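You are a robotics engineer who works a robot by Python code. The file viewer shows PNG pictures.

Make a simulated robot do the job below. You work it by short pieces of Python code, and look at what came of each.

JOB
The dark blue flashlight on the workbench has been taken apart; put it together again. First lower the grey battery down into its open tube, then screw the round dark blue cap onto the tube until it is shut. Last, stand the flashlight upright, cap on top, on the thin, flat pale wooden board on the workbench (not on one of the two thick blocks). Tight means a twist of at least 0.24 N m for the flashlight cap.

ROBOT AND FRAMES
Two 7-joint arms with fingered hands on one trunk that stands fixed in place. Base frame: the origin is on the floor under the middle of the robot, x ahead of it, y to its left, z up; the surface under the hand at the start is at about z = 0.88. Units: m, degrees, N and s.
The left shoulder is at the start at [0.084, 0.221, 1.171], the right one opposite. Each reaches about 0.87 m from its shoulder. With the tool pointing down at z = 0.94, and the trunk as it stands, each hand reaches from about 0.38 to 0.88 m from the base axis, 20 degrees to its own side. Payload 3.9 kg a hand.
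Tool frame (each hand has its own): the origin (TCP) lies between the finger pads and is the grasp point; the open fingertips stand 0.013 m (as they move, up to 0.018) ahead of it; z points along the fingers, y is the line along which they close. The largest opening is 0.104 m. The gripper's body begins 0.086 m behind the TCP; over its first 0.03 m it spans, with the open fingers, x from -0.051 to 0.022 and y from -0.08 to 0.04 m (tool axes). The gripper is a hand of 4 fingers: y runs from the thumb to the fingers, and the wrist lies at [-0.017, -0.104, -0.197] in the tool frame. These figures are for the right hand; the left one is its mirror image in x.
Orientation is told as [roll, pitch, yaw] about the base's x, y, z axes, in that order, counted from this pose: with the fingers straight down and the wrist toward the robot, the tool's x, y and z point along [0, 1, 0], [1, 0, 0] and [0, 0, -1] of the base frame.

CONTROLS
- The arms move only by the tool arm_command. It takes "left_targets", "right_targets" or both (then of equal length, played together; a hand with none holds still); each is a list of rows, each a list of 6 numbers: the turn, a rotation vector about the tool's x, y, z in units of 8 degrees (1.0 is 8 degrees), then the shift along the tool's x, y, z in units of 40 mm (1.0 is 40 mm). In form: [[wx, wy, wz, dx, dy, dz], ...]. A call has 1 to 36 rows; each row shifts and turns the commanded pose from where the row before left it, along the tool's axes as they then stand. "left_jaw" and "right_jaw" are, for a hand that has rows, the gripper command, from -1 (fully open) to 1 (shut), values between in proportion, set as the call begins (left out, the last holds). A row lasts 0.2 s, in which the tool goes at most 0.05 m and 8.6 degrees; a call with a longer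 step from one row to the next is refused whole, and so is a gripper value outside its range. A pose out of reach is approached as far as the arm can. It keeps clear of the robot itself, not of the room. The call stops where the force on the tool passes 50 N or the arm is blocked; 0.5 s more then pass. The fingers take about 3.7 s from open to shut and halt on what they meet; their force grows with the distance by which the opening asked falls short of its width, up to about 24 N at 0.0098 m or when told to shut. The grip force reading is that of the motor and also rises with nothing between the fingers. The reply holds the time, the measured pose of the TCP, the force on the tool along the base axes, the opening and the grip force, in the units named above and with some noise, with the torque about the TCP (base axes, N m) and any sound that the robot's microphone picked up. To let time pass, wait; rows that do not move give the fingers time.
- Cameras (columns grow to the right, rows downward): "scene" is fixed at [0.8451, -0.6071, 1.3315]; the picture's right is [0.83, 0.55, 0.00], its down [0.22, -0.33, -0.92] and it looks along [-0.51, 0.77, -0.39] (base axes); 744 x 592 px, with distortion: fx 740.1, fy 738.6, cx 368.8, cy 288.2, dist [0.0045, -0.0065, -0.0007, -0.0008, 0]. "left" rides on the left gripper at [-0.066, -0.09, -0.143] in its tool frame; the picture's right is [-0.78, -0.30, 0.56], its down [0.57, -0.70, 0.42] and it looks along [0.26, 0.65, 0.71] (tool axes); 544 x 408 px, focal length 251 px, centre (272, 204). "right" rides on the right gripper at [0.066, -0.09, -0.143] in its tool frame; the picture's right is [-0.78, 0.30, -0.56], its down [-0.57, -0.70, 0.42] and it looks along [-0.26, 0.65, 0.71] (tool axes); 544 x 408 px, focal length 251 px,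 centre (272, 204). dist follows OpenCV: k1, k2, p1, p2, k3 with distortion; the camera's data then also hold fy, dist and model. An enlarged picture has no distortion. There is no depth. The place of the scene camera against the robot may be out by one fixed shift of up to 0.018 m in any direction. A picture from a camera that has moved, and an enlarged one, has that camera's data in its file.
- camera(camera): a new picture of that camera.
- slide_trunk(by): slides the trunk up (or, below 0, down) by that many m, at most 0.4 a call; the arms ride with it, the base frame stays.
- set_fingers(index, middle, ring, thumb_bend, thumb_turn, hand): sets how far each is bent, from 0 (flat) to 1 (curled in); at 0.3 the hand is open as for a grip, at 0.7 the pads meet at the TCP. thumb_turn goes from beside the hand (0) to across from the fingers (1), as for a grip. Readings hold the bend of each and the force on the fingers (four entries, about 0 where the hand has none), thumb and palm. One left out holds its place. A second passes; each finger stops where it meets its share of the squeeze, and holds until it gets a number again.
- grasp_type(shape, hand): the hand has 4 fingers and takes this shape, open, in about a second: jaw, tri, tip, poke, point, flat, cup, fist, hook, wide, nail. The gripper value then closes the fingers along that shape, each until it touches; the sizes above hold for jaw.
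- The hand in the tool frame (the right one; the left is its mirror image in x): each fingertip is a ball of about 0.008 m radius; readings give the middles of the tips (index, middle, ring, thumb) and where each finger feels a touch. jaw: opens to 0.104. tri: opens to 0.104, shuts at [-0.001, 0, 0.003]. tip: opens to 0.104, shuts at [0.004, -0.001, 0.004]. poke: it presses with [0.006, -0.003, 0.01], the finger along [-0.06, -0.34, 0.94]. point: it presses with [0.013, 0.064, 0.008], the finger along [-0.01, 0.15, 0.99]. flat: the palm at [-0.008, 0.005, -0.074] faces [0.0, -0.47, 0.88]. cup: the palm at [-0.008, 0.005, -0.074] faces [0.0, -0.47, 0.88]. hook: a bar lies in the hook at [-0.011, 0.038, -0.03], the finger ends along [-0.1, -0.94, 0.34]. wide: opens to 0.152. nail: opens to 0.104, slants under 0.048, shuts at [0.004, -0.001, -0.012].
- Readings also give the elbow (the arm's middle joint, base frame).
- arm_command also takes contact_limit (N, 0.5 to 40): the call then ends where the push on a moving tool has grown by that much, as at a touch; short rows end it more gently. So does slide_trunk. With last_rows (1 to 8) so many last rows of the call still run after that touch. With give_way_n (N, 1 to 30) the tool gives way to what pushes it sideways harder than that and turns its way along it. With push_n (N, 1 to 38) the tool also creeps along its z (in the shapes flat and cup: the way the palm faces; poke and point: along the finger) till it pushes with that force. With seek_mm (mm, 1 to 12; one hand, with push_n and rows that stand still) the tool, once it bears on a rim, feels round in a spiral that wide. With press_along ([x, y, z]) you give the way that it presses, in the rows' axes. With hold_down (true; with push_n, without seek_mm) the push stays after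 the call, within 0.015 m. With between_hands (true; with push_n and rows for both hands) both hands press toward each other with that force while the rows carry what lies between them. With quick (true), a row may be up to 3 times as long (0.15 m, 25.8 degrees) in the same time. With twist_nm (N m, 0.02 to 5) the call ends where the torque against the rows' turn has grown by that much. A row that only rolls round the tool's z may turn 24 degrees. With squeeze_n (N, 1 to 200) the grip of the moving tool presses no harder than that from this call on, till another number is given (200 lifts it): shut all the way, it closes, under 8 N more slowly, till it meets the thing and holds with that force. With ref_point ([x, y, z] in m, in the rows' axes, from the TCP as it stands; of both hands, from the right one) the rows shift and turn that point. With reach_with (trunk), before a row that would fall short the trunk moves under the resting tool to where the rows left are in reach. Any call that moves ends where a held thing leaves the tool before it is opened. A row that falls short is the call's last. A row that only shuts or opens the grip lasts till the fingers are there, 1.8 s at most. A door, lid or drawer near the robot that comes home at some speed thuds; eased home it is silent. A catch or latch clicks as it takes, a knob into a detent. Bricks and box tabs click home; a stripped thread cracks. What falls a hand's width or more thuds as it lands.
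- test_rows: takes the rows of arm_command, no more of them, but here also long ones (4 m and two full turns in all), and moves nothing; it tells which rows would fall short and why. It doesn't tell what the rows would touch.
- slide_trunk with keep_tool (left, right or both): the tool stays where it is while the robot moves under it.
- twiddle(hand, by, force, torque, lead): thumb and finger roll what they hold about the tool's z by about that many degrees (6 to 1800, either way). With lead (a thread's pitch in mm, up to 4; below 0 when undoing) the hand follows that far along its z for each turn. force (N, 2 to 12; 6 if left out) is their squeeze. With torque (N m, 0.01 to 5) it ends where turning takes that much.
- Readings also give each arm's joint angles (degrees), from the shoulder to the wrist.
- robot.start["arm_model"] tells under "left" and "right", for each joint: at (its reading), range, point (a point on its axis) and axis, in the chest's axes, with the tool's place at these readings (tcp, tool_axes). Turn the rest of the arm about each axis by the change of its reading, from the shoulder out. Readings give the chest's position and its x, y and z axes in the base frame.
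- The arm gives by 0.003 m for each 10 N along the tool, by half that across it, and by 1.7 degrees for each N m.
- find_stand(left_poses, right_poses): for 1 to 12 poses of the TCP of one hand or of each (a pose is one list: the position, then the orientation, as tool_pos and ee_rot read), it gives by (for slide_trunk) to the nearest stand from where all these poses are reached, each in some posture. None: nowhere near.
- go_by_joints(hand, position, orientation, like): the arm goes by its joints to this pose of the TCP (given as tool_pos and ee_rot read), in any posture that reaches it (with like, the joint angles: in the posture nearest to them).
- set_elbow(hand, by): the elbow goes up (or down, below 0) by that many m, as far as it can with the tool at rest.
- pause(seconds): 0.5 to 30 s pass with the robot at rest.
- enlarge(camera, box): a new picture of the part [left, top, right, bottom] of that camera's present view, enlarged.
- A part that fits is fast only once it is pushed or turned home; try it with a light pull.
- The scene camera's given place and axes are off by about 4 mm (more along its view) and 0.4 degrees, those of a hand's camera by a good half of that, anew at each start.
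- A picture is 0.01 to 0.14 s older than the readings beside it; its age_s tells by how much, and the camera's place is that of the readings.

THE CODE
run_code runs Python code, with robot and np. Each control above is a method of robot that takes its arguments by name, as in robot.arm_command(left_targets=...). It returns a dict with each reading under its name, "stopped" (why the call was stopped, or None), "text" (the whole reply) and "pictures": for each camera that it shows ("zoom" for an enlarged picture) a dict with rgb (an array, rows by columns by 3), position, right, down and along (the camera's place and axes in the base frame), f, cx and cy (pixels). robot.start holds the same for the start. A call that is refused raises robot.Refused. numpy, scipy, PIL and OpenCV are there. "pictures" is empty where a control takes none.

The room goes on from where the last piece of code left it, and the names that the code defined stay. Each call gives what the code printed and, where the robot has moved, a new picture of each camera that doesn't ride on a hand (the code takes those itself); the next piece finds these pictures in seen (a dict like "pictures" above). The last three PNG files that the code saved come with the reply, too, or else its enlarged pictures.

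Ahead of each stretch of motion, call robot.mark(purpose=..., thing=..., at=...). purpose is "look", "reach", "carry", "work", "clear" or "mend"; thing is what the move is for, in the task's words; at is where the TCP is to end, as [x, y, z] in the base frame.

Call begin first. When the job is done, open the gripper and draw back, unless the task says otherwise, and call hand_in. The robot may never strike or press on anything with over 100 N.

Request:
begin()

```text
The code runs in /workdir/runs/start0.
time_s: 0.0
left_tool_pos: [0.5317, 0.291, 1.1698]
left_ee_rot: [0.0, 0.0, 0.0]
left_wrist_force: [0.4, 0.3, 0.7]
left_moment: [-0.02, -0.02, 0.02]
left_width: 0.1037
left_gripper_force: 0.1
left_shape: jaw
left_bend: [0.3, 0.3, 0.3, 0.3, 0.98]
left_finger forces: [0.0, 0.0, 0.0, 0.1, 0.0, 0.1]
left_fingertips: [[-0.0125, 0.0589, 0.0029], [0.0106, 0.0597, 0.0042], [0.0345, 0.0596, -0.0011], [0.0002, -0.0597, 0.0009]]
left_joint angles: [42.3, 59.5, 0.0, 122.5, 62.4, -110.9, 39.9]
left_elbow: [0.2503, 0.4492, 1.0962]
right_tool_pos: [0.5792, -0.1783, 1.1475]
right_ee_rot: [-0.1, 0.1, -0.1]
right_wrist_force: [0.3, -0.3, 0.3]
right_moment: [0.0, 0.0, 0.01]
right_width: 0.1037
right_gripper_force: 0.0
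right_shape: jaw
right_bend: [0.3, 0.3, 0.3, 0.3, 0.98]
right_finger forces: [0.1, 0.1, 0.1, 0.1, 0.0, 0.0]
right_fingertips: [[0.0118, 0.0593, 0.0036], [-0.0109, 0.0593, 0.0037], [-0.0346, 0.0582, 0.0003], [0.0004, -0.0601, 0.0013]]
right_joint angles: [59.4, 58.8, -27.7, 118.0, 60.4, -101.5, 55.0]
right_elbow: [0.2929, -0.421, 1.1419]
trunk travel left (down, up): [-0.619, 0.321]
chest position: [0.0001, 0.0002, 1.1664]
chest axes: [[1.0, -0.0004, -0.0002], [0.0004, 1.0, 0.0], [0.0002, 0.0, 1.0]]
at 0 s; pictures: scene
```

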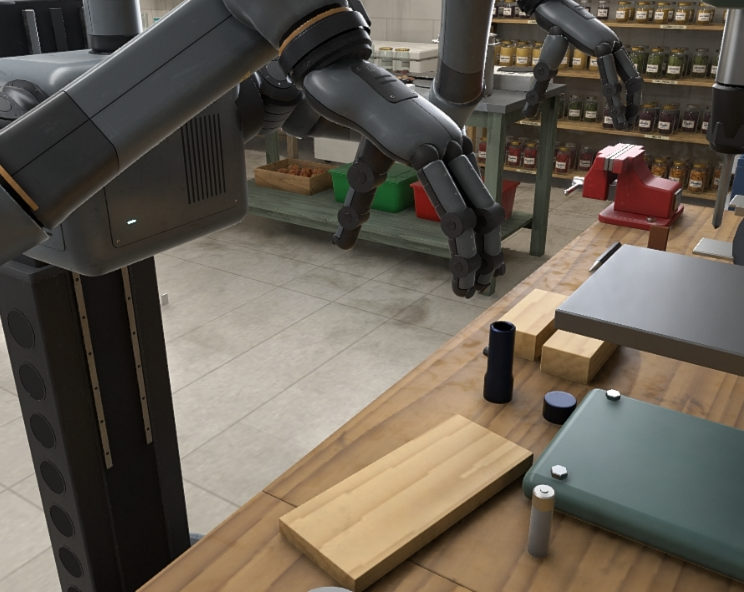

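```python
from PIL import Image
import json
print(robot.start.keys())
print(robot.start['arm_model'])
def sv(p,name):
    Image.fromarray(p['rgb']).save(name)
P={}
for c in ['left','right','scene']:
    r=robot.camera(camera=c)
    P[c]=r['pictures'][c]
    print(c,{k:v for k,v in P[c].items() if k!='rgb'})
sv(P['left'],'l.png');sv(P['right'],'r.png')
z=robot.enlarge(camera='scene',box=[420,270,744,592])
print({k:v for k,v in z['pictures']['zoom'].items() if k!='rgb'})
sv(z['pictures']['zoom'],'z.png')
```

```text
dict_keys(['stopped', 'text', 'time_s', 'left_tool_pos', 'left_ee_rot', 'left_wrist_force', 'left_moment', 'left_width', 'left_gripper_force', 'left_shape', 'left_bend', 'left_finger forces', 'left_fingertips', 'left_joint angles', 'left_elbow', 'right_tool_pos', 'right_ee_rot', 'right_wrist_force', 'right_moment', 'right_width', 'right_gripper_force', 'right_shape', 'right_bend', 'right_finger forces', 'right_fingertips', 'right_joint angles', 'right_elbow', 'trunk travel left (down, up)', 'chest position', 'chest axes', 'pictures', 'arm_model'])
{'left': {'at': [42.29, 59.51, 0.03, 122.47, 62.35, -110.94, 39.95], 'range': [[-66.0, 170.0], [-23.0, 147.0], [-147.0, 147.0], [2.0, 144.0], [-164.0, 164.0], [-115.0, 115.0], [-172.0, 172.0]], 'point': [[0.0698, 0.1535, 0.0001], [0.0836, 0.2214, 0.0052], [0.1268, 0.2913, -0.0229], [0.2495, 0.4483, -0.0691], [0.3127, 0.3999, 0.0111], [0.427, 0.3081, 0.201], [0.4601, 0.3081, 0.157]], 'axis': [[0.0001, -0.9553, -0.2956], [0.7396, -0.1989, 0.643], [-0.4976, -0.8049, 0.3234], [0.4536, -0.5592, -0.6939], [-0.3566, 0.5997, -0.7164], [-0.513, -0.7666, -0.3863], [-0.6018, 0.0003, 0.7986]], 'slides': [False, False, False, False, False, False, False], 'tcp': [0.5314, 0.2913, 0.0044], 'tool_axes': [[0.0003, 1.0, -0.0001], [1.0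, -0.0003, 0.0], [0.0, -0.0001, -1.0]]}, 'right': {'at': [59.41, 58.77, -27.74, 118.01, 60.36, -101.5, 54.97], 'range': [[-66.0, 170.0], [-23.0, 147.0], [-147.0, 147.0], [2.0, 144.0], [-164.0, 164.0], [-115.0, 115.0], [-172.0, 172.0]], 'point': [[0.0698, -0.1536, 0.0001], [0.0875, -0.2201, 0.0097], [0.1433, -0.2849, -0.0048], [0.295, -0.4208, -0.0245], [0.358, -0.3458, 0.032], [0.4747, -0.1953, 0.1777], [0.5078, -0.1953, 0.1338]], 'axis': [[-0.0001, -0.9554, 0.2955], [-0.5087, -0.2544, -0.8225], [0.6439, -0.7466, -0.1674], [-0.269, -0.4257, 0.864], [0.33, 0.802, 0.4979], [0.6534, -0.5748, 0.4926], [0.6018, -0.0004, -0.7987]], 'slides': [False, False, False, False, False, False, False], 'tcp': [0.5791, -0.1785, -0.0188], 'tool_axes': [[0.001, 1.0, 0.0002], [1.0, -0.001, -0.0001], [-0.0001, 0.0002, -1.0]]}}
left {'position': array([0.4425, 0.2247, 1.314 ]), 'right': array([-0.2962, -0.7764, -0.5562]), 'down': array([-0.7009,  0.5724, -0.4256]), 'along': array([ 0.6489,  0.2637, -0.7137]), 'f': 251.4, 'cx': 272.0, 'cy': 204.0, 'age_s': 0.085}
right {'position': array([ 0.4907, -0.1133,  1.2903]), 'right': array([ 0.2954, -0.7766,  0.5563]), 'down': array([-0.7023, -0.5714, -0.4247]), 'along': array([ 0.6477, -0.2652, -0.7142]), 'f': 251.4, 'cx': 272.0, 'cy': 204.0, 'age_s': 0.091}
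scene {'position': array([ 0.8451, -0.6071,  1.3315]), 'right': array([0.8339, 0.5519, 0.    ]), 'down': array([ 0.2179, -0.3292, -0.9188]), 'along': array([-0.507 ,  0.7662, -0.3948]), 'f': 740.1, 'cx': 368.8, 'cy': 288.2, 'fy': 738.6, 'dist': array([ 0.0045, -0.0065, -0.0007, -0.0008,  0.    ]), 'model': 'radial', 'age_s': 0.081}
{'position': array([ 0.8451, -0.6071,  1.3315]), 'right': array([0.8339, 0.5519, 0.    ]), 'down': array([ 0.2179, -0.3292, -0.9188]), 'along': array([-0.507 ,  0.7662, -0.3948]), 'f': 1351.9, 'cx': 35.7, 'cy': 33.2, 'age_s': 0.081}
at 0 s; pictures: l.png, r.png, z.png
```

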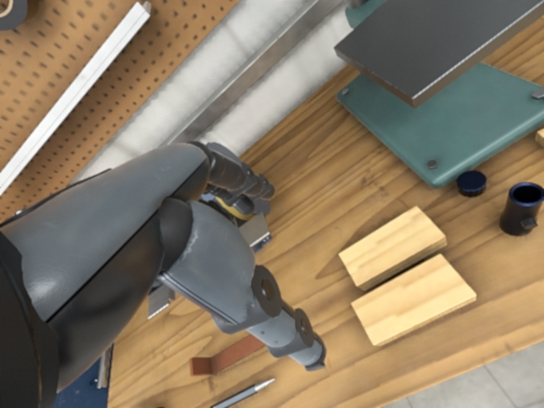

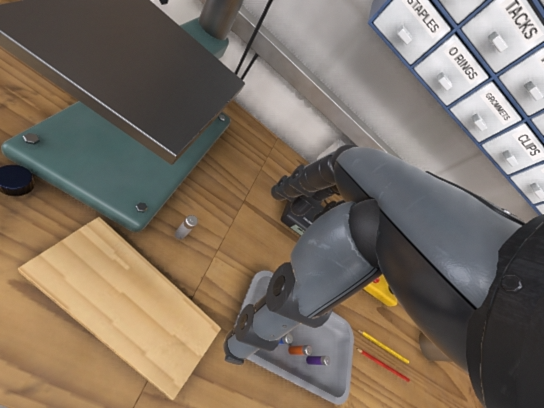

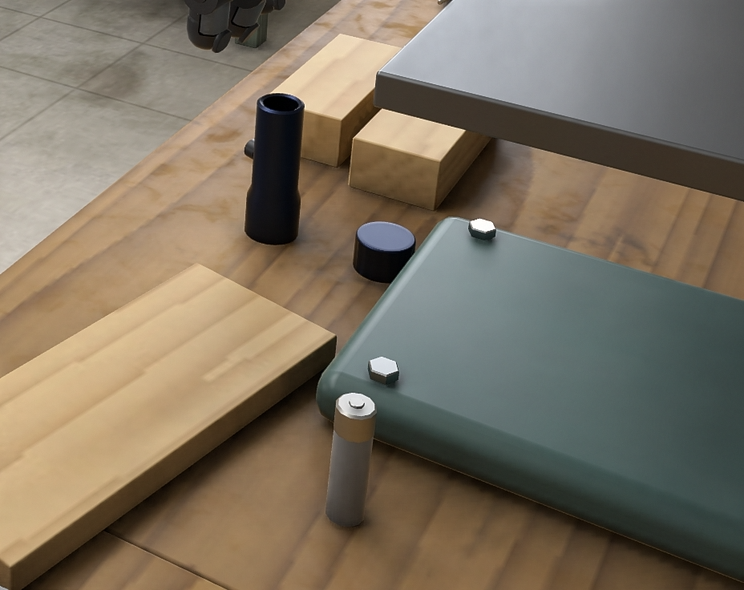

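```python
def zoom(cam,box,name=None):
    p=robot.enlarge(camera=cam,box=box)['pictures']['zoom']
    if name: sv(p,name)
    print(cam,box,p['rgb'].shape,p['f'],p['cx'],p['cy'])
    return p
Z1=zoom('scene',[465,310,590,435],'z1.png')
Z2=zoom('left',[444,156,544,246],'z2.png')
Z3=zoom('scene',[490,470,600,570],'z3.png')
```

```text
scene [465, 310, 590, 435] (590, 744, 3) 3484.2 -375.7 -103.2
left [444, 156, 544, 246] (408, 544, 3) 1139.8 -689.1 217.6
scene [490, 470, 600, 570] (590, 744, 3) 4351.7 -664.8 -1071.7
at 0 s; pictures: z1.png, z2.png, z3.png
```

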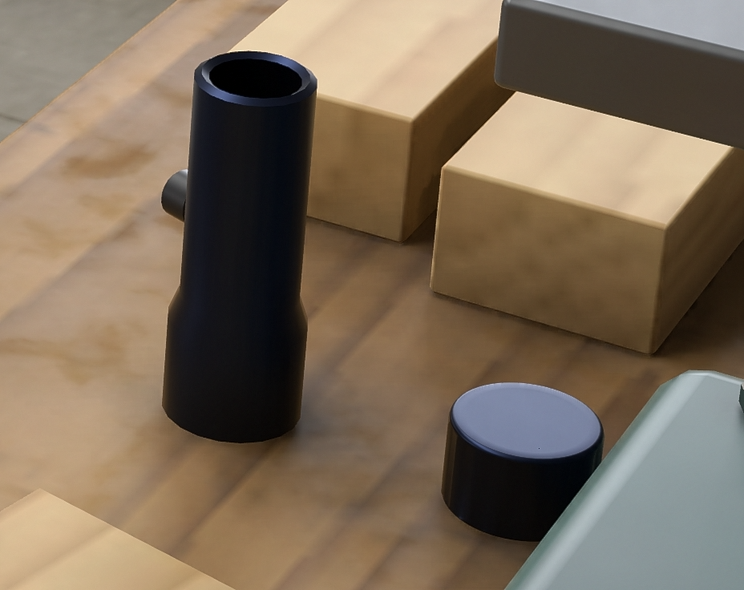

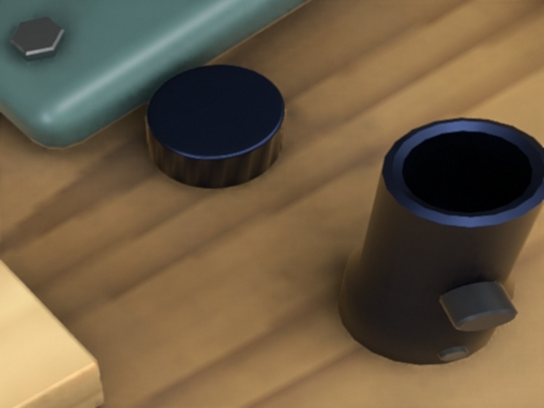

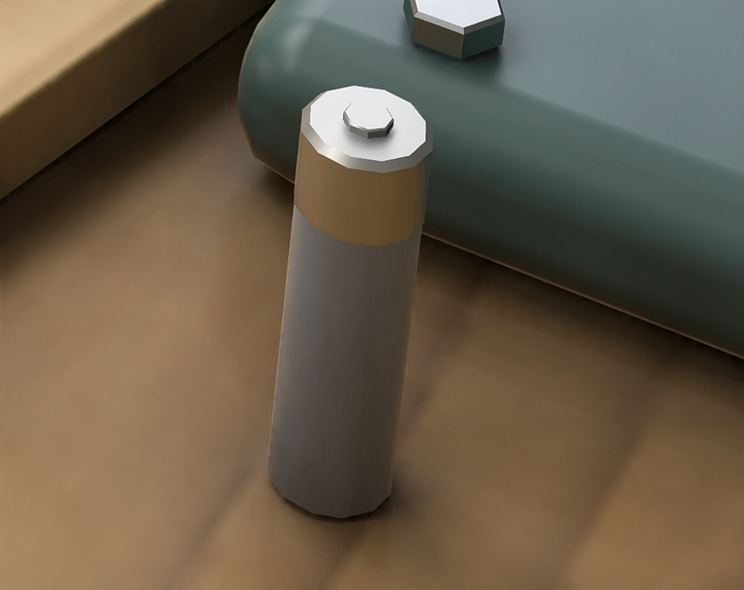

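```python
Z4=zoom('right',[125,185,225,260],'z4.png')
Z5=zoom('right',[0,125,100,205],'z5.png')
Z6=zoom('right',[220,260,420,408],'z6.png')
```

```text
right [125, 185, 225, 260] (408, 544, 3) 1367.7 799.7 103.4
right [0, 125, 100, 205] (408, 544, 3) 1282.3 1387.2 402.9
right [220, 260, 420, 408] (408, 544, 3) 683.9 141.4 -146.9
at 0 s; pictures: z4.png, z5.png, z6.png
```

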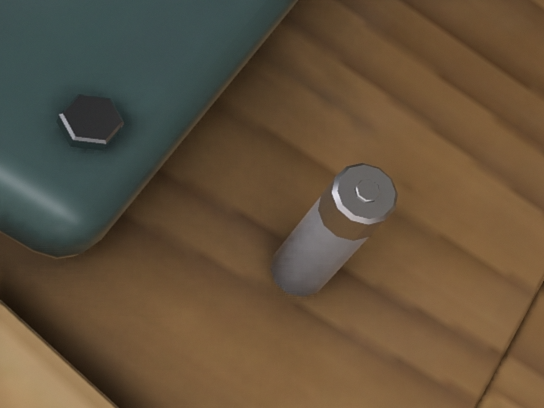

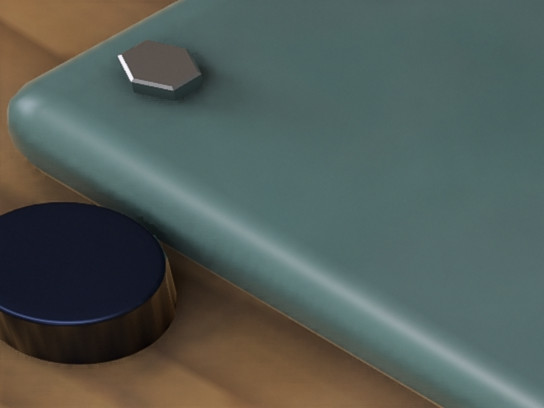

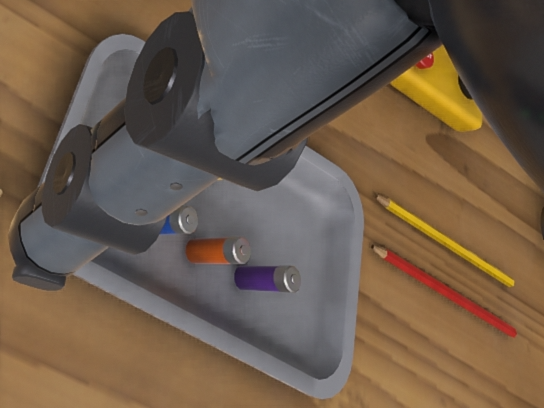

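```python
import cv2
from scipy.spatial.transform import Rotation as Rot
from scipy.optimize import least_squares
def ray(p,u,v):
    x=(u-p['cx'])/p['f']; y=(v-p['cy'])/p.get('fy',p['f'])
    if 'dist' in p:
        K=np.array([[p['f'],0,p['cx']],[0,p['fy'],p['cy']],[0,0,1]])
        x,y=cv2.undistortPoints(np.array([[[u,v]]],float),K,np.array(p['dist']))[0,0]
    d=np.array(p['along'])+x*np.array(p['right'])+y*np.array(p['down'])
    return np.array(p['position'],float),d/np.linalg.norm(d)
def proj(p,X):
    d=np.atleast_2d(X)-p['position']
    z=d@p['along']
    return np.stack([p['cx']+p['f']*(d@p['right'])/z,p['cy']+p.get('fy',p['f'])*(d@p['down'])/z],-1)
def tri(*rs):
    A=np.zeros((3,3));b=np.zeros(3)
    for o,d in rs:
        M=np.eye(3)-np.outer(d,d);A+=M;b+=M@o
    X=np.linalg.solve(A,b)
    return X.round(4),[round(float(np.linalg.norm(np.cross(X-o,d))),4) for o,d in rs]
def onz(r,z):
    o,d=r;return (o+d*(z-o[2])/d[2]).round(4)
print('batt top',tri(ray(Z3,368,118),ray(Z4,366,190)))
print('bolt near',tri(ray(P['scene'],559,470),ray(Z4,92,117)))
print('bolt far',tri(ray(P['scene'],613,393),ray(Z5,160,61),ray(Z2,37,34)))
print('bolt far LR',tri(ray(Z5,160,61),ray(Z2,37,34)))
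print('cap',tri(ray(Z1,527,420),ray(Z5,68,262),ray(Z2,216,111)))
print('cap LR',tri(ray(Z5,68,262),ray(Z2,216,111)))
print('tube',tri(ray(Z1,256,76),ray(Z2,467,171)))
S=P['scene'];R_=P['right'];L_=P['left']
for n,a,b in [('c1',(459,414),(18,269)),('c2',(533,453),(99,217)),('c3',(357,580),(221,328)),('c4',(279,519),(173,400))]:
    print(n,tri(ray(S,*a),ray(R_,*b)))
print('drill table corner',tri(ray(S,556,311),ray(R_,176,157)))
print('drill table corner2',tri(ray(S,624,244),ray(L_,413,99)))
for z in [0.87,0.875,0.88,0.885]:
    print(z,'tube base',onz(ray(Z1,231,412),z),onz(ray(Z2,418,302),z),'batt base',onz(ray(Z3,330,483),z),onz(ray(Z4,300,269),z))
```

```text
batt top (array([ 0.6906, -0.1302,  0.9436]), [0.0077, 0.0077])
bolt near (array([ 0.6802, -0.0599,  0.9142]), [0.0077, 0.0077])
bolt far (array([0.6784, 0.0981, 0.914 ]), [0.0106, 0.004, 0.0067])
bolt far LR (array([0.6728, 0.0954, 0.9144]), [0.001, 0.001])
cap (array([0.6275, 0.0771, 0.9005]), [0.0123, 0.0047, 0.0078])
cap LR (array([0.6217, 0.074 , 0.9003]), [0.0014, 0.0014])
tube (array([0.5551, 0.0797, 0.9708]), [0.0106, 0.0106])
c1 (array([ 0.5471, -0.0009,  0.895 ]), [0.0103, 0.0103])
c2 (array([ 0.6419, -0.0237,  0.8957]), [0.0082, 0.0082])
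c3 (array([ 0.5896, -0.2547,  0.8995]), [0.0096, 0.0096])
c4 (array([ 0.4936, -0.2328,  0.8994]), [0.0096, 0.0096])
drill table corner (array([ 0.6678, -0.0743,  1.0744]), [0.0066, 0.0066])
drill table corner2 (array([0.6682, 0.1106, 1.077 ]), [0.0071, 0.0071])
0.87 tube base [0.5585 0.1005 0.87  ] [0.5493 0.0699 0.87  ] batt base [ 0.6929 -0.1126  0.87  ] [ 0.688  -0.1353  0.87  ]
0.875 tube base [0.5616 0.0928 0.875 ] [0.5481 0.0717 0.875 ] batt base [ 0.6945 -0.118   0.875 ] [ 0.6856 -0.135   0.875 ]
0.88 tube base [0.5647 0.0852 0.88  ] [0.5469 0.0734 0.88  ] batt base [ 0.6962 -0.1233  0.88  ] [ 0.6833 -0.1347  0.88  ]
0.885 tube base [0.5678 0.0775 0.885 ] [0.5457 0.0752 0.885 ] batt base [ 0.6978 -0.1287  0.885 ] [ 0.6809 -0.1345  0.885 ]
at 0 s; pictures: none, as the robot has not moved
```

```python
A1=zoom('scene',[270,400,540,592],'a1.png')
A2=zoom('right',[0,205,260,408],'a2.png')
A3=zoom('left',[325,195,485,350],'a3.png')
```

```text
scene [270, 400, 540, 592] (590, 744, 3) 2038.3 271.9 -256.9
right [0, 205, 260, 408] (408, 544, 3) 505.3 546.7 -2.0
left [325, 195, 485, 350] (408, 544, 3) 661.8 -78.1 23.7
at 0 s; pictures: a1.png, a2.png, a3.png
```

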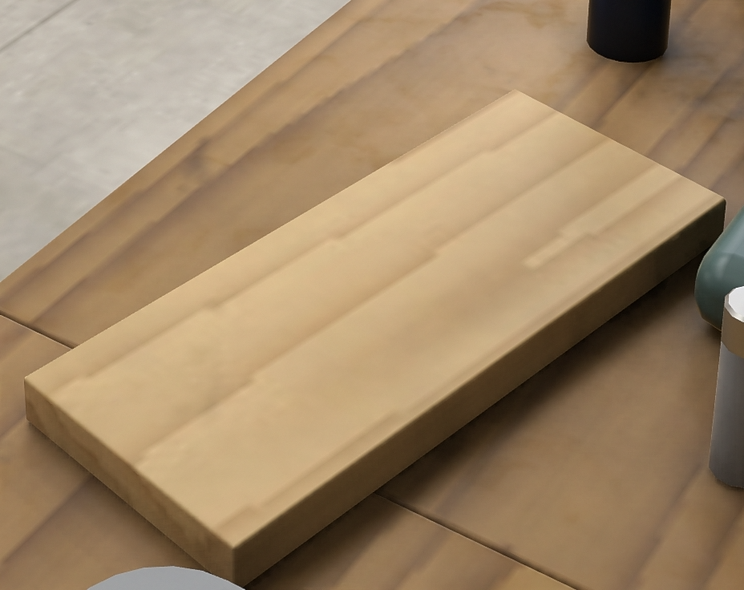

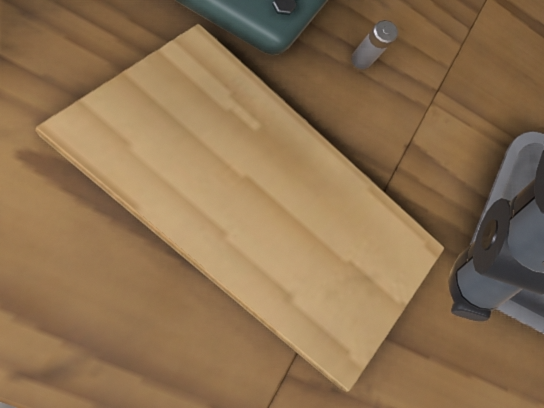

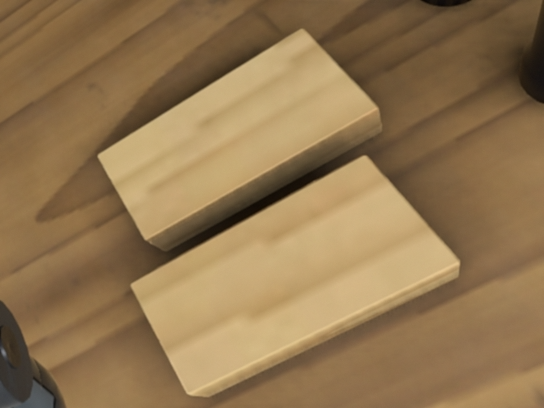

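```python
A4=zoom('scene',[480,230,680,410],'a4.png')
A5=zoom('left',[320,20,544,200],'a5.png')
A6=zoom('right',[0,20,260,240],'a6.png')
```

```text
scene [480, 230, 680, 410] (590, 744, 3) 2419.6 -318.9 190.6
left [320, 20, 544, 200] (408, 544, 3) 569.9 -72.5 417.1
right [0, 20, 260, 240] (408, 544, 3) 466.3 504.4 341.2
at 0 s; pictures: a4.png, a5.png, a6.png
```

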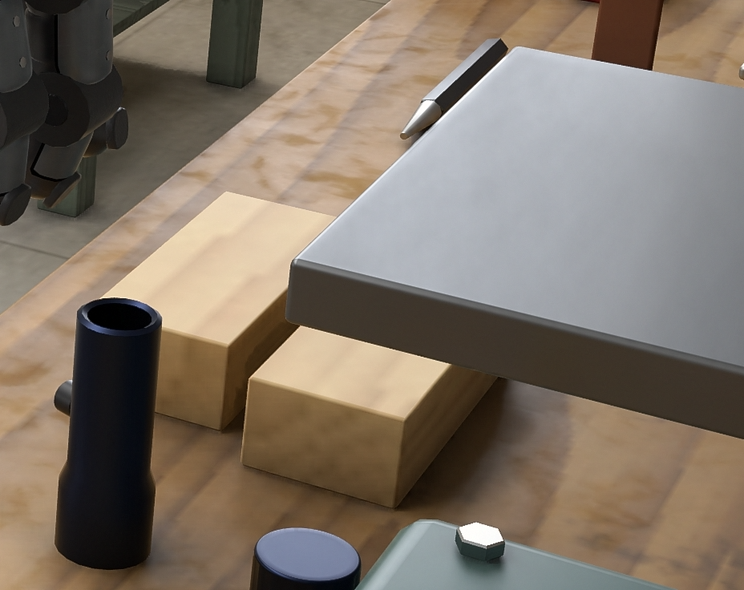

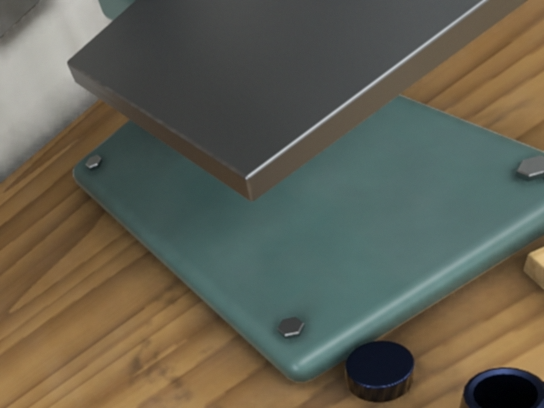

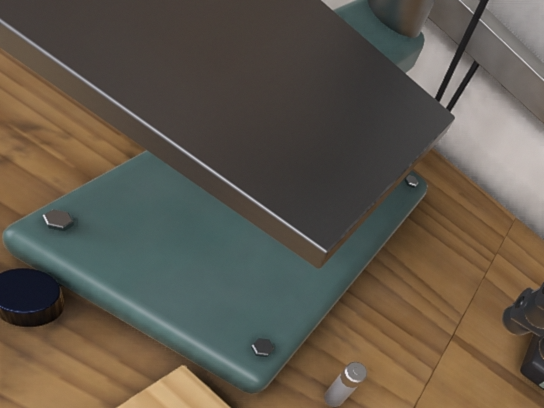

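```python
obs={
'batt':[('s',Z3,368,114),('r',Z4,367,190)],
'boltN':[('s',S,559,469.5),('r',Z4,92,117),('l',A5,534,165)],
'boltF':[('s',A4,480,534),('r',Z5,160,61),('l',Z2,37,34)],
'cap':[('s',Z1,527,420),('r',Z5,68,262),('l',Z2,216,111)],
'tube':[('s',Z1,256,76),('l',Z2,467,170)],
'c1':[('s',A1,514,89),('r',A2,36,128)],
'c2':[('s',A1,725,199),('r',A2,198,24),('l',A5,528,253)],
'c3':[('s',A1,234,547),('r',A2,444,248)],
'c4':[('s',A1,24,377),('r',A2,348,391)],
'dt1':[('s',A4,293,261),('r',A6,327,252)],
'dt2':[('s',A4,516,47),('l',A5,247,178)],
'bA1':[('s',Z1,667,228),('l',A3,302,28)],
'bA2':[('s',Z1,442,165),('l',A3,379,109)],
'bB1':[('s',Z1,412,120),('l',A3,365,155)],
'bB3':[('s',A4,226,191),('l',A3,187,393)],
}
names=list(obs)
def adj(p,t,w):
    q=dict(p);Rm=Rot.from_rotvec(w).as_matrix()
    q['position']=np.array(p['position'])+t
    for k in ['right','down','along']: q[k]=Rm@np.array(p[k])
    return q
def res(x):
    cam={c:(x[6*i:6*i+3],x[6*i+3:6*i+6]) for i,c in enumerate('slr')}
    out=[]
    for i,n in enumerate(names):
        X=x[18+3*i:21+3*i]
        for c,p,u,v in obs[n]:
            e=proj(adj(p,*cam[c]),X)[0]-[u,v]
            out+=list(e/max(1.0,p['f']/1200))
    out+=list(cam['s'][0]/0.011)+list(cam['s'][1]/np.radians(0.3))
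    for c in 'lr': out+=list(cam[c][0]/0.0018)+list(cam[c][1]/np.radians(0.18))
    return np.array(out)
x0=np.concatenate([np.zeros(18)]+[tri(*[ray(p,u,v) for c,p,u,v in obs[n]])[0] for n in names])
sol=least_squares(res,x0,x_scale=0.001)
x=sol.x
print(sol.cost)
CAM={c:(x[6*i:6*i+3],x[6*i+3:6*i+6]) for i,c in enumerate('slr')}
for c in CAM: print(c,CAM[c][0].round(4),np.degrees(CAM[c][1]).round(2))
PT={n:x[18+3*i:21+3*i] for i,n in enumerate(names)}
for n in PT: print(n,PT[n].round(4))
sc=lambda p:adj(p,*CAM['s'])
for z in [0.875,0.878,0.88,0.882,0.885]:
    print(z,'tube base',onz(ray(sc(Z1),231,410),z),onz(ray(adj(Z2,*CAM['l']),418,302),z),'batt base',onz(ray(sc(Z3),330,480),z),onz(ray(adj(Z4,*CAM['r']),300,269),z))
```

```text
9.949206368234512
s [-0.0069 -0.0132  0.0067] [-0.24  0.12  0.48]
l [ 0.0018 -0.     -0.0019] [ 0.16 -0.06 -0.19]
r [-0.0016  0.0004  0.0017] [0.05 0.04 0.17]
batt [ 0.6817 -0.1332  0.945 ]
boltN [ 0.6708 -0.0632  0.9163]
boltF [0.6713 0.097  0.916 ]
cap [0.6208 0.0757 0.9015]
tube [0.5464 0.0771 0.9707]
c1 [ 0.5364 -0.0063  0.8974]
c2 [ 0.6327 -0.0274  0.8974]
c3 [ 0.5806 -0.2606  0.8974]
c4 [ 0.4845 -0.2391  0.8972]
dt1 [ 0.6568 -0.0773  1.0798]
dt2 [0.657  0.1117 1.0797]
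bA1 [0.6253 0.1572 0.9171]
bA2 [0.5658 0.1574 0.9173]
bB1 [0.5497 0.1774 0.9172]
bB3 [0.4918 0.3173 0.9172]
0.875 tube base [0.5447 0.0828 0.875 ] [0.5494 0.0733 0.875 ] batt base [ 0.6807 -0.1285  0.875 ] [ 0.6845 -0.1338  0.875 ]
0.878 tube base [0.5466 0.0783 0.878 ] [0.5487 0.0744 0.878 ] batt base [ 0.6817 -0.1317  0.878 ] [ 0.6831 -0.1337  0.878 ]
0.88 tube base [0.5479 0.0752 0.88  ] [0.5482 0.0751 0.88  ] batt base [ 0.6824 -0.1338  0.88  ] [ 0.6821 -0.1336  0.88  ]
0.882 tube base [0.5492 0.0722 0.882 ] [0.5477 0.0757 0.882 ] batt base [ 0.683  -0.1359  0.882 ] [ 0.6812 -0.1335  0.882 ]
0.885 tube base [0.5511 0.0676 0.885 ] [0.547  0.0768 0.885 ] batt base [ 0.6841 -0.1391  0.885 ] [ 0.6798 -0.1333  0.885 ]
at 0 s; pictures: none, as the robot has not moved
```

```python
lc=lambda p:adj(p,*CAM['l']); rc=lambda p:adj(p,*CAM['r'])
def dia(p,a,b,z): return np.linalg.norm(onz(ray(p,*a),z)-onz(ray(p,*b),z)).round(4)
print('tube outer',dia(sc(Z1),(194,76),(317,82),0.9695),'inner',dia(sc(Z1),(209,74),(302,78),0.9707),'head',dia(sc(Z1),(163,406),(300,414),0.88))
print('tube outer L',dia(lc(Z2),(383,172),(549,172),0.9695),'inner',dia(lc(Z2),(404,172),(531,172),0.9707))
print('cap',dia(sc(Z1),(449,420),(605,426),0.9005),dia(lc(Z2),(146,117),(286,108),0.9005))
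print('batt',dia(sc(Z3),(301,122),(434,136),0.943))
print('button tip',tri(ray(sc(Z1),172,194),ray(lc(Z2),487,320)))
print('led',onz(ray(lc(Z2),453,353),0.895),onz(ray(lc(Z2),453,353),0.90))
print('table edge',[onz(ray(sc(S),*a),0.88) for a in [(135,592),(264,490),(484,312),(597,222)]])
print('green base bottom front (right cam)',[onz(ray(rc(Z5),*a),0.88) for a in [(35,168),(200,263),(440,403)]])
print('green base bottom front (left cam)',[onz(ray(lc(Z2),*a),0.88) for a in [(80,142),(250,36),(305,3)]])
print('green base top silhouette scene',[onz(ray(sc(Z1),*a),0.906) for a in [(510,583),(650,395)]])
print('green base side',[onz(ray(sc(Z3),*a),0.88) for a in [(425,234),(740,356)]])
Z7=zoom('scene',[620,0,744,200],'z7.png')
Z8=zoom('scene',[250,0,560,310],'z8.png')
Z9=zoom('scene',[480,0,680,150],'z9.png')
```

```text
tube outer 0.0289 inner 0.0217 head 0.0334
tube outer L 0.028 inner 0.0213
cap 0.036 0.0356
batt 0.0182
button tip (array([0.5247, 0.085 , 0.929 ]), [0.0006, 0.0006])
led [0.5291 0.0848 0.895 ] [0.5281 0.0865 0.9   ]
table edge [array([ 0.4317, -0.3549,  0.88  ]), array([ 0.4334, -0.202 ,  0.88  ]), array([0.4327, 0.2771, 0.88  ]), array([0.435, 0.775, 0.88 ])]
green base bottom front (right cam) [array([0.6447, 0.1097, 0.88  ]), array([0.6453, 0.0676, 0.88  ]), array([6.457e-01, 8.000e-04, 8.800e-01])]
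green base bottom front (left cam) [array([0.6462, 0.1038, 0.88  ]), array([0.6462, 0.0425, 0.88  ]), array([0.6458, 0.024 , 0.88  ])]
green base top silhouette scene [array([0.6438, 0.0049, 0.906 ]), array([0.6432, 0.0961, 0.906 ])]
green base side [array([ 0.6743, -0.0753,  0.88  ]), array([ 0.7237, -0.0752,  0.88  ])]
scene [620, 0, 744, 200] (590, 744, 3) 2181.3 -398.8 850.0
scene [250, 0, 560, 310] (590, 744, 3) 1407.2 303.0 548.4
scene [480, 0, 680, 150] (590, 744, 3) 2752.6 -413.7 1088.6
at 0 s; pictures: z7.png, z8.png, z9.png
```

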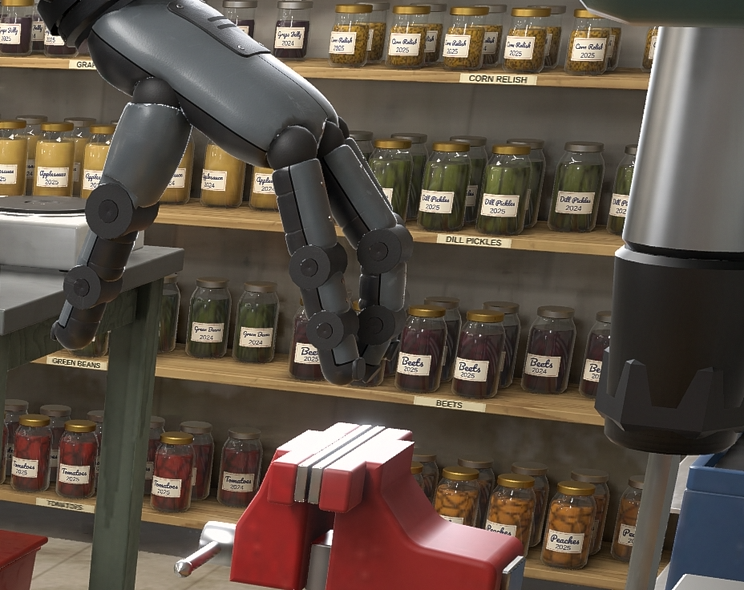

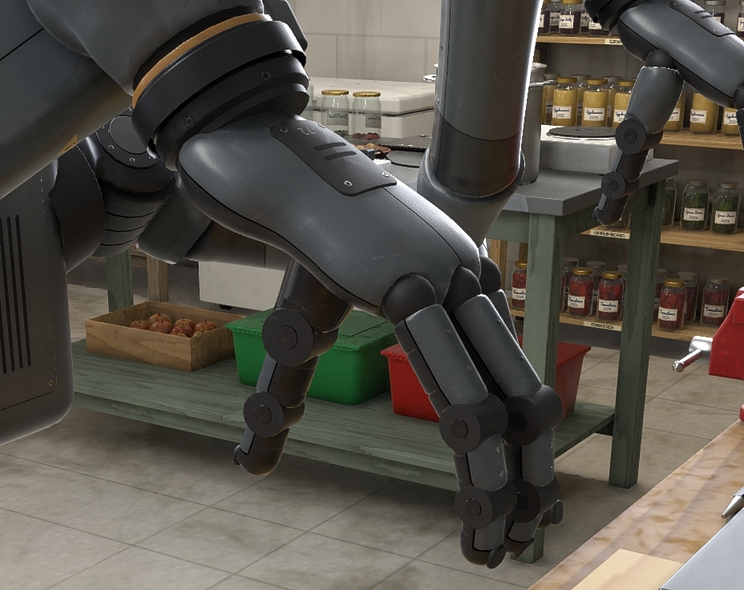

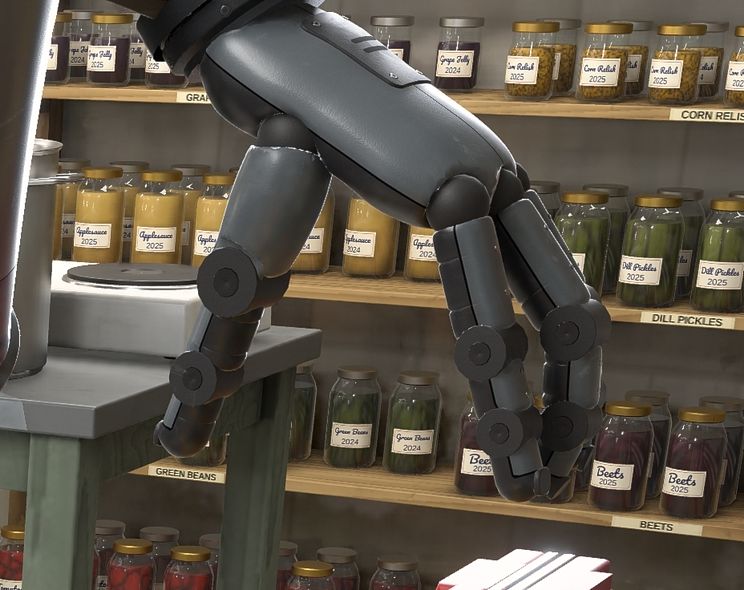

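```python
R0=np.array([[0,1,0],[1,0,0],[0,0,-1.]]).T
def Rof(e): return Rot.from_euler('xyz',e,degrees=True).as_matrix()@R0
def eof(R): return Rot.from_matrix(R@R0.T).as_euler('xyz',degrees=True)
LAST=[robot.start]
def keep(r):
    LAST[0]=r; return r
def pose(h,r=None):
    r=r or LAST[0]
    return np.array(r[h+'_tool_pos'],float),Rof(r[h+'_ee_rot'])
def show(r=None,hands=('left','right')):
    r=r or LAST[0]
    print('t',r['time_s'],'stopped',r['stopped'],'chest',r['chest position'])
    for h in hands:
        print(h,{k[len(h)+1:]:r[k] for k in r if k.startswith(h+'_')})
    for k in r:
        if k not in robot.start: print(k,r[k])
robot.mark(purpose='reach',thing='grey battery',at=[0.682,-0.137,0.941])
keep(robot.grasp_type(shape='tip',hand='right'))
robot.mark(purpose='reach',thing='flashlight tube',at=[0.545,0.078,0.925])
keep(robot.grasp_type(shape='tri',hand='left'))
show()
Z8=zoom('scene',[220,0,560,310],'z8.png')
Z9=zoom('scene',[480,0,680,150],'z9.png')
sv(robot.camera(camera='right')['pictures']['right'],'r.png')
```

```text
t 1.8 stopped None chest [0.0001, 0.0002, 1.1664]
left {'tool_pos': [0.5317, 0.2913, 1.1697], 'ee_rot': [0.0, 0.0, 0.0], 'wrist_force': [1.1, 0.3, 0.3], 'moment': [0.03, 0.03, 0.0], 'width': 0.1038, 'gripper_force': 0.2, 'shape': 'tri', 'bend': [0.3, 0.3, 0.92, 0.3, 0.98], 'finger forces': [0.0, 0.0, 0.0, 0.0, 0.0, 0.1], 'fingertips': [[-0.0125, 0.0589, 0.0029], [0.0106, 0.0597, 0.0042], [0.0301, -0.008, -0.0487], [0.0002, -0.0597, 0.0009]], 'joint angles': [42.3, 59.5, 0.0, 122.4, 62.3, -110.9, 39.9], 'elbow': [0.2503, 0.4492, 1.0962]}
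right {'tool_pos': [0.5793, -0.1784, 1.1473], 'ee_rot': [-0.1, 0.1, -0.1], 'wrist_force': [-0.1, -0.2, 0.3], 'moment': [0.02, -0.02, 0.0], 'width': 0.0984, 'gripper_force': 0.1, 'shape': 'tip', 'bend': [0.32, 0.93, 0.95, 0.3, 0.98], 'finger forces': [0.0, 0.0, 0.0, 0.0, 0.0, 0.1], 'fingertips': [[0.0114, 0.0582, 0.0026], [-0.0112, -0.003, -0.0457], [-0.0301, -0.0065, -0.0536], [0.0004, -0.0601, 0.0013]], 'joint angles': [59.4, 58.8, -27.7, 118.0, 60.3, -101.5, 55.0], 'elbow': [0.2929, -0.421, 1.1419]}
scene [220, 0, 560, 310] (590, 744, 3) 1407.2 331.5 548.4
scene [480, 0, 680, 150] (590, 744, 3) 2752.6 -413.7 1088.6
at 2 s; pictures: scene, z8.png, z9.png, r.png
```

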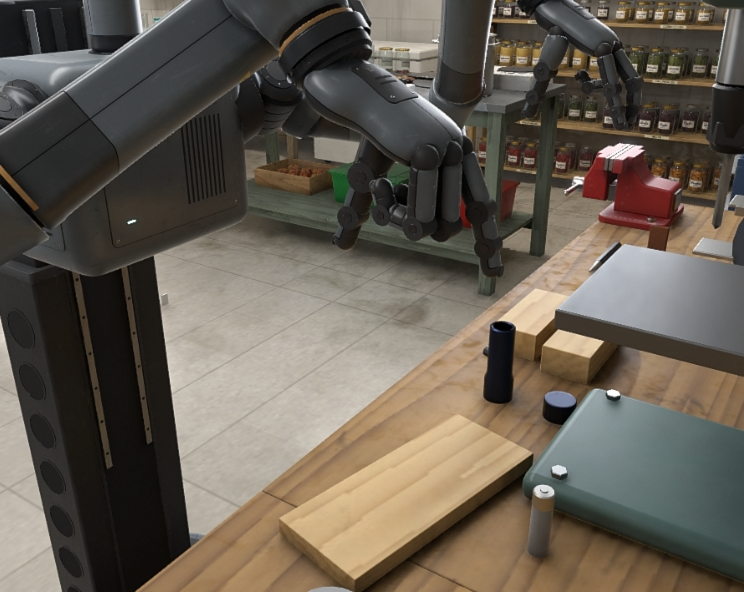

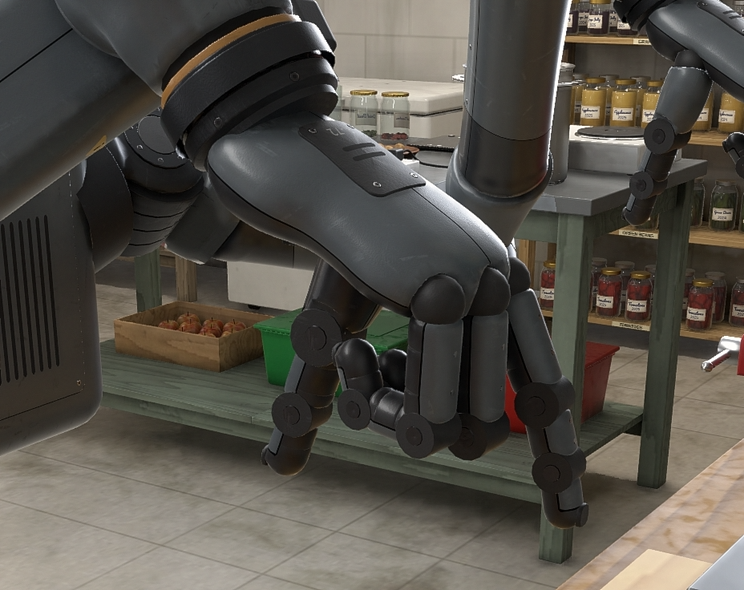

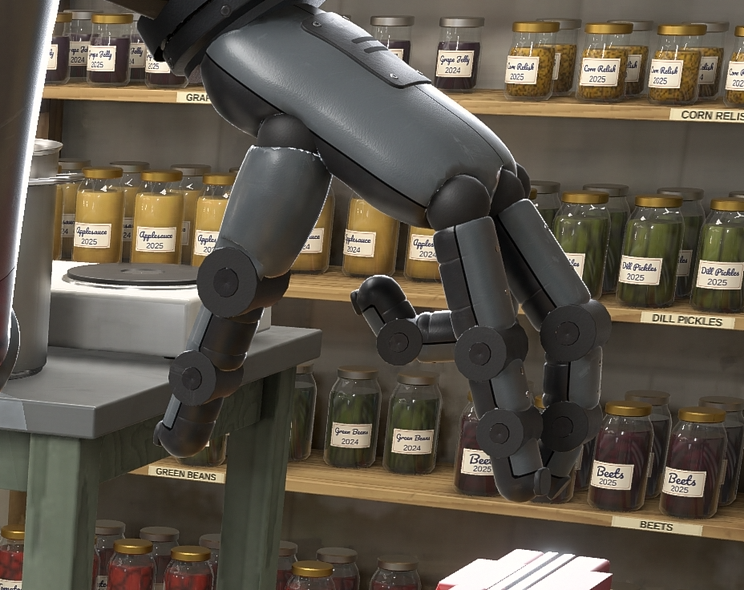

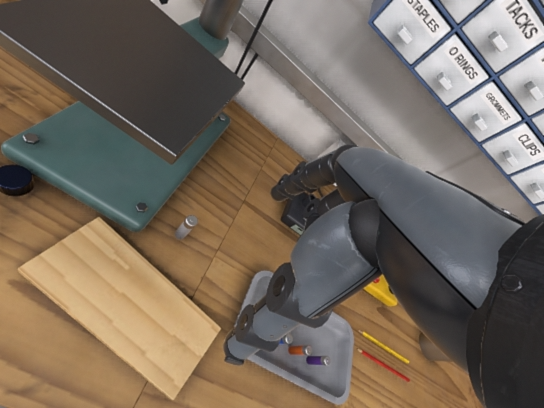

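```python
def ontool(p,h,u,v,xt):
    o,d=ray(p,u,v);pp,R=pose(h)
    o=R.T@(o-pp);d=R.T@d
    return (o+d*(xt-o[0])/d[0]).round(4)
q=sc(Z8)
pp,R=pose('right')
print(proj(q,pp+np.array(LAST[0]['right_fingertips'])@R.T).round())
pl,Rl=pose('left')
print(proj(sc(Z9),pl+np.array(LAST[0]['left_fingertips'])@Rl.T).round())
for n,u,v,xt in [('ringMCP',438,300,-0.038),('ringPIP',414,436,-0.046),('ringDIP',354,409,-0.042),('midMCP',484,292,-0.014),('midPIP',468,436,-0.023),('idxPIP',535,404,0.001),('idxDIP',550,474,0.002),('thIP',290,414,-0.010),('thMCP',315,338,-0.011),('heel',210,165,-0.04),('back',400,180,-0.03),('back2',490,235,-0.025),('flangeTop',330,75,-0.017),('flangeBot',170,155,-0.017)]:
    print(n,ontool(q,'right',u,v,xt))
for n,u,v,xt in [('idxMCP',457,203,-0.011),('idxPIP',480,353,-0.022),('idxDIP',499,432,-0.021),('thIP',191,376,-0.010),('thMCP',228,283,-0.011),('thCMC',290,145,0),('midPIP',567,335,0),('midDIP',565,425,0.001),('ringDIP',399,343,0.024)]:
    print(n,ontool(sc(Z9),'left',u,v,xt))
print(proj(q,pp+np.array([[-0.017,-0.104,-0.197],[-0.017,-0.0715,-0.153]])@R.T).round())
```

```text
[[567. 505.]
 [397. 368.]
 [361. 357.]
 [291. 451.]]
[[519. 479.]
 [542. 472.]
 [377. 283.]
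 [186. 431.]]
ringMCP [-0.038   0.0289 -0.0805]
ringPIP [-0.046   0.0256 -0.0344]
ringDIP [-0.042  -0.0017 -0.0382]
midMCP [-0.014   0.0334 -0.0792]
midPIP [-0.023   0.0341 -0.0295]
idxPIP [ 0.001   0.0479 -0.0375]
idxDIP [ 0.002   0.0551 -0.0118]
thIP [-0.01   -0.0528 -0.0186]
thMCP [-0.011  -0.0399 -0.0515]
heel [-0.04   -0.0648 -0.1173]
back [-0.03    0.0084 -0.1169]
back2 [-0.025   0.0405 -0.1012]
flangeTop [-0.017  -0.0286 -0.1478]
flangeBot [-0.017  -0.1028 -0.1153]
idxMCP [-0.011   0.0284 -0.0797]
idxPIP [-0.022   0.0445 -0.0364]
idxDIP [-0.021   0.0532 -0.0126]
thIP [-0.01   -0.0552 -0.0194]
thMCP [-0.011  -0.0445 -0.0506]
thCMC [ 0.     -0.0317 -0.0938]
midPIP [ 0.      0.0646 -0.0408]
midDIP [ 0.001   0.0675 -0.0129]
ringDIP [ 0.024   0.0036 -0.0307]
[[157. -78.]
 [232.  54.]]
at 2 s; pictures: none, as the robot has not moved
```

```python
def chain(pts,rs,n=4):
    out=[]
    for i in range(len(pts)-1):
        for t in np.linspace(0,1,n):
            out.append(list(np.array(pts[i])*(1-t)+np.array(pts[i+1])*t)+[rs[i]*(1-t)+rs[i+1]*t])
    return out
def handmodel(h,shape,w):
    y=w/2+0.008; k=(0.06-y)
    G={}
    G['index']=chain([(0.011,0.029,-0.08),(0.011,0.046-0.12*k,-0.037),(0.0105,0.054-0.5*k,-0.013),(0.0118-0.09*k,y,0.004)],[0.0125,0.014,0.012,0.0085])
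    G['thumb']=chain([(0,-0.032,-0.094),(0,-0.043+0.05*k,-0.051),(0,-0.054+0.5*k,-0.018),(0,-y,0.003)],[0.018,0.016,0.013,0.0095])
    if shape=='tri': G['middle']=chain([(-0.012,0.034,-0.079),(-0.011,0.063-0.12*k,-0.04),(-0.011,0.066-0.55*k,-0.012),(-0.011,y,0.004)],[0.0125,0.014,0.012,0.0085])
    else: G['middle']=chain([(-0.012,0.034,-0.079),(-0.012,0.034,-0.029),(-0.011,0.005,-0.029),(-0.011,-0.003,-0.046)],[0.0125,0.014,0.012,0.0085])
    G['ring']=chain([(-0.036,0.029,-0.08),(-0.035,0.027,-0.034),(-0.032,0.001,-0.034),(-0.03,-0.007,-0.052)],[0.0125,0.014,0.012,0.0085])
    G['palm']=sum([chain([(x,0.022,-0.092),(x,-0.055,-0.125)],[0.018,0.019],6) for x in (-0.033,-0.015,0.004)],[])
    G['wrist']=chain([(-0.017,-0.066,-0.143),(-0.017,-0.104,-0.197)],[0.04,0.05])
    G['cam']=[[0.066,-0.09,-0.143,0.025]]
    G={k:np.array(v) for k,v in G.items()}
    if h=='left':
        for v in G.values(): v[:,0]*=-1
    return G
def world(G,p,R): return {k:np.c_[p+v[:,:3]@R.T,v[:,3]] for k,v in G.items()}
def dbox(X,lo,hi):
    q=np.maximum(np.array(lo)-X,X-np.array(hi))
    return np.linalg.norm(np.maximum(q,0),axis=1)+np.minimum(q.max(1),0)
def dcyl(X,c,r,z0,z1):
    q=np.c_[np.linalg.norm(X[:,:2]-np.array(c[:2]),axis=1)-r,np.maximum(z0-X[:,2],X[:,2]-z1)]
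    return np.linalg.norm(np.maximum(q,0),axis=1)+np.minimum(q.max(1),0)
TUBE=np.array([0.547,0.0763,0.9707]);CAP=np.array([0.6208,0.0757,0.9015]);BAT=np.array([0.682,-0.1335,0.945])
ENV={'bench':lambda X:dbox(X,[0.433,-1,0.8],[1.2,1,0.88]),
'dtable':lambda X:dbox(X,[0.656,-0.078,1.06],[0.86,0.113,1.081]),
'dbase':lambda X:dbox(X,[0.652,-0.069,0.86],[0.95,0.111,0.903])-0.008,
'chuck':lambda X:dcyl(X,[0.75,0.017],0.03,1.12,1.34),
'dhead':lambda X:dbox(X,[0.69,-0.06,1.32],[1.0,0.1,1.6]),
'blockA':lambda X:dbox(X,[0.565,0.157,0.88],[0.626,0.298,0.917]),
'blockB':lambda X:dbox(X,[0.49,0.177,0.88],[0.551,0.318,0.917]),
'board':lambda X:dbox(X,[0.484,-0.26,0.88],[0.633,-0.006,0.8975]),
'tube':lambda X:dcyl(X,TUBE,0.0143,0.88,0.971),
'button':lambda X:np.linalg.norm(X-(TUBE*[1,1,0]+[-0.0185,0.0075,0.93]),axis=1)-0.008}
def clear(h,shape,w,p,R,skip=(),lim=0.03):
    W=world(handmodel(h,shape,w),p,R);out={}
    for e,f in ENV.items():
        if e in skip: continue
        d,k=min(((f(v[:,:3])-v[:,3]).min(),k) for k,v in W.items())
        if d<lim: out[e]=(round(d*1000),k)
    return out
def hh(WL,WR):
    return min((round(1000*(np.linalg.norm(a[:,None,:3]-b[None,:,:3],axis=2)-a[:,None,3]-b[None,:,3]).min()),ka,kb) for ka,a in WL.items() for kb,b in WR.items())
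def Rside(head,tilt):
    a,t=np.radians([head,tilt])
    z=np.array([np.cos(a)*np.cos(t),np.sin(a)*np.cos(t),-np.sin(t)]);y=np.array([-np.sin(a),np.cos(a),0])
    return np.c_[np.cross(y,z),y,z]
for yaw in [50,60,65,70,80]:
  for lean in [0,8]:
    R=Rof([0,0,yaw])@Rot.from_rotvec([0,-np.radians(lean),0]).as_matrix()
    p=CAP+[0,0,-0.008]-R@[0.0045,0,0.0035]
    print(yaw,lean,clear('right','tip',0.048,p,R))
for head in [-25,-35,-45]:
  for tilt in [12,18,25]:
    Rl=Rside(head,tilt);pl=np.array([*TUBE[:2],0.926])-Rl@[0.0005,0,0.0035]
    WL=world(handmodel('left','tri',0.028),pl,Rl)
    m=[]
    for yaw in range(-40,150,20):
        R=Rof([0,0,yaw]);p=np.array([*TUBE[:2],0.968])-R@[0.0045,0,0.0035]
        m.append(hh(WL,world(handmodel('right','tip',0.04),p,R))[0])
    print(head,tilt,clear('left','tri',0.028,pl,Rl,skip=['tube']),m, robot.find_stand(left_poses=[list(pl)+list(eof(Rl))])['text'])
```

```text
50 0 {'bench': (4, 'index'), 'dtable': (24, 'wrist'), 'dbase': (-8, 'index')}
50 8 {'bench': (4, 'index'), 'dbase': (-7, 'index'), 'tube': (20, 'thumb')}
60 0 {'bench': (4, 'index'), 'dtable': (13, 'wrist'), 'dbase': (-2, 'index')}
60 8 {'bench': (4, 'index'), 'dtable': (30, 'wrist'), 'dbase': (0, 'index'), 'blockA': (28, 'index'), 'tube': (26, 'thumb')}
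65 0 {'bench': (4, 'index'), 'dtable': (6, 'wrist'), 'dbase': (1, 'middle'), 'blockA': (29, 'index')}
65 8 {'bench': (4, 'index'), 'dtable': (25, 'wrist'), 'dbase': (3, 'index'), 'blockA': (26, 'index'), 'tube': (29, 'thumb')}
70 0 {'bench': (4, 'index'), 'dtable': (-1, 'wrist'), 'dbase': (1, 'middle'), 'blockA': (28, 'index')}
70 8 {'bench': (4, 'index'), 'dtable': (20, 'wrist'), 'dbase': (4, 'middle'), 'blockA': (26, 'index')}
80 0 {'bench': (4, 'index'), 'dtable': (-17, 'wrist'), 'dbase': (3, 'middle'), 'blockA': (27, 'index')}
80 8 {'bench': (4, 'index'), 'dtable': (7, 'wrist'), 'dbase': (6, 'middle'), 'blockA': (26, 'index')}
-25 12 {'bench': (6, 'ring'), 'blockA': (19, 'middle'), 'blockB': (16, 'middle'), 'button': (10, 'thumb')} [21, 23, 18, 17, 14, 10, 8, 9, 14, 22] by: 0.0
-25 18 {'bench': (11, 'ring'), 'blockA': (20, 'middle'), 'blockB': (17, 'middle'), 'button': (10, 'thumb')} [19, 21, 16, 14, 13, 8, 6, 7, 12, 19] by: 0.0
-25 25 {'bench': (17, 'ring'), 'blockA': (21, 'middle'), 'blockB': (20, 'middle'), 'button': (10, 'thumb')} [15, 17, 12, 11, 11, 6, 3, 4, 8, 15] by: 0.0
-35 12 {'bench': (6, 'ring'), 'blockA': (10, 'middle'), 'blockB': (10, 'palm'), 'button': (6, 'thumb')} [25, 20, 17, 17, 12, 9, 8, 12, 18, 26] by: 0.0
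-35 18 {'bench': (11, 'ring'), 'blockA': (11, 'middle'), 'blockB': (11, 'palm'), 'button': (7, 'thumb')} [24, 18, 14, 15, 10, 7, 6, 9, 16, 24] by: 0.0
-35 25 {'bench': (17, 'ring'), 'blockA': (13, 'middle'), 'blockB': (15, 'ring'), 'button': (7, 'thumb')} [20, 14, 11, 11, 8, 4, 3, 6, 11, 18] by: 0.0
-45 12 {'bench': (6, 'ring'), 'blockA': (0, 'middle'), 'blockB': (-4, 'palm'), 'button': (3, 'thumb')} [23, 18, 17, 14, 10, 8, 9, 14, 22, 23] by: 0.0
-45 18 {'bench': (11, 'ring'), 'blockA': (3, 'middle'), 'blockB': (-2, 'palm'), 'button': (3, 'thumb')} [21, 16, 14, 13, 8, 6, 7, 12, 19, 21] by: 0.0
-45 25 {'bench': (17, 'ring'), 'blockA': (7, 'middle'), 'blockB': (6, 'palm'), 'button': (3, 'thumb')} [17, 12, 11, 11, 6, 3, 4, 8, 15, 18] by: 0.0
at 2 s; pictures: scene
```

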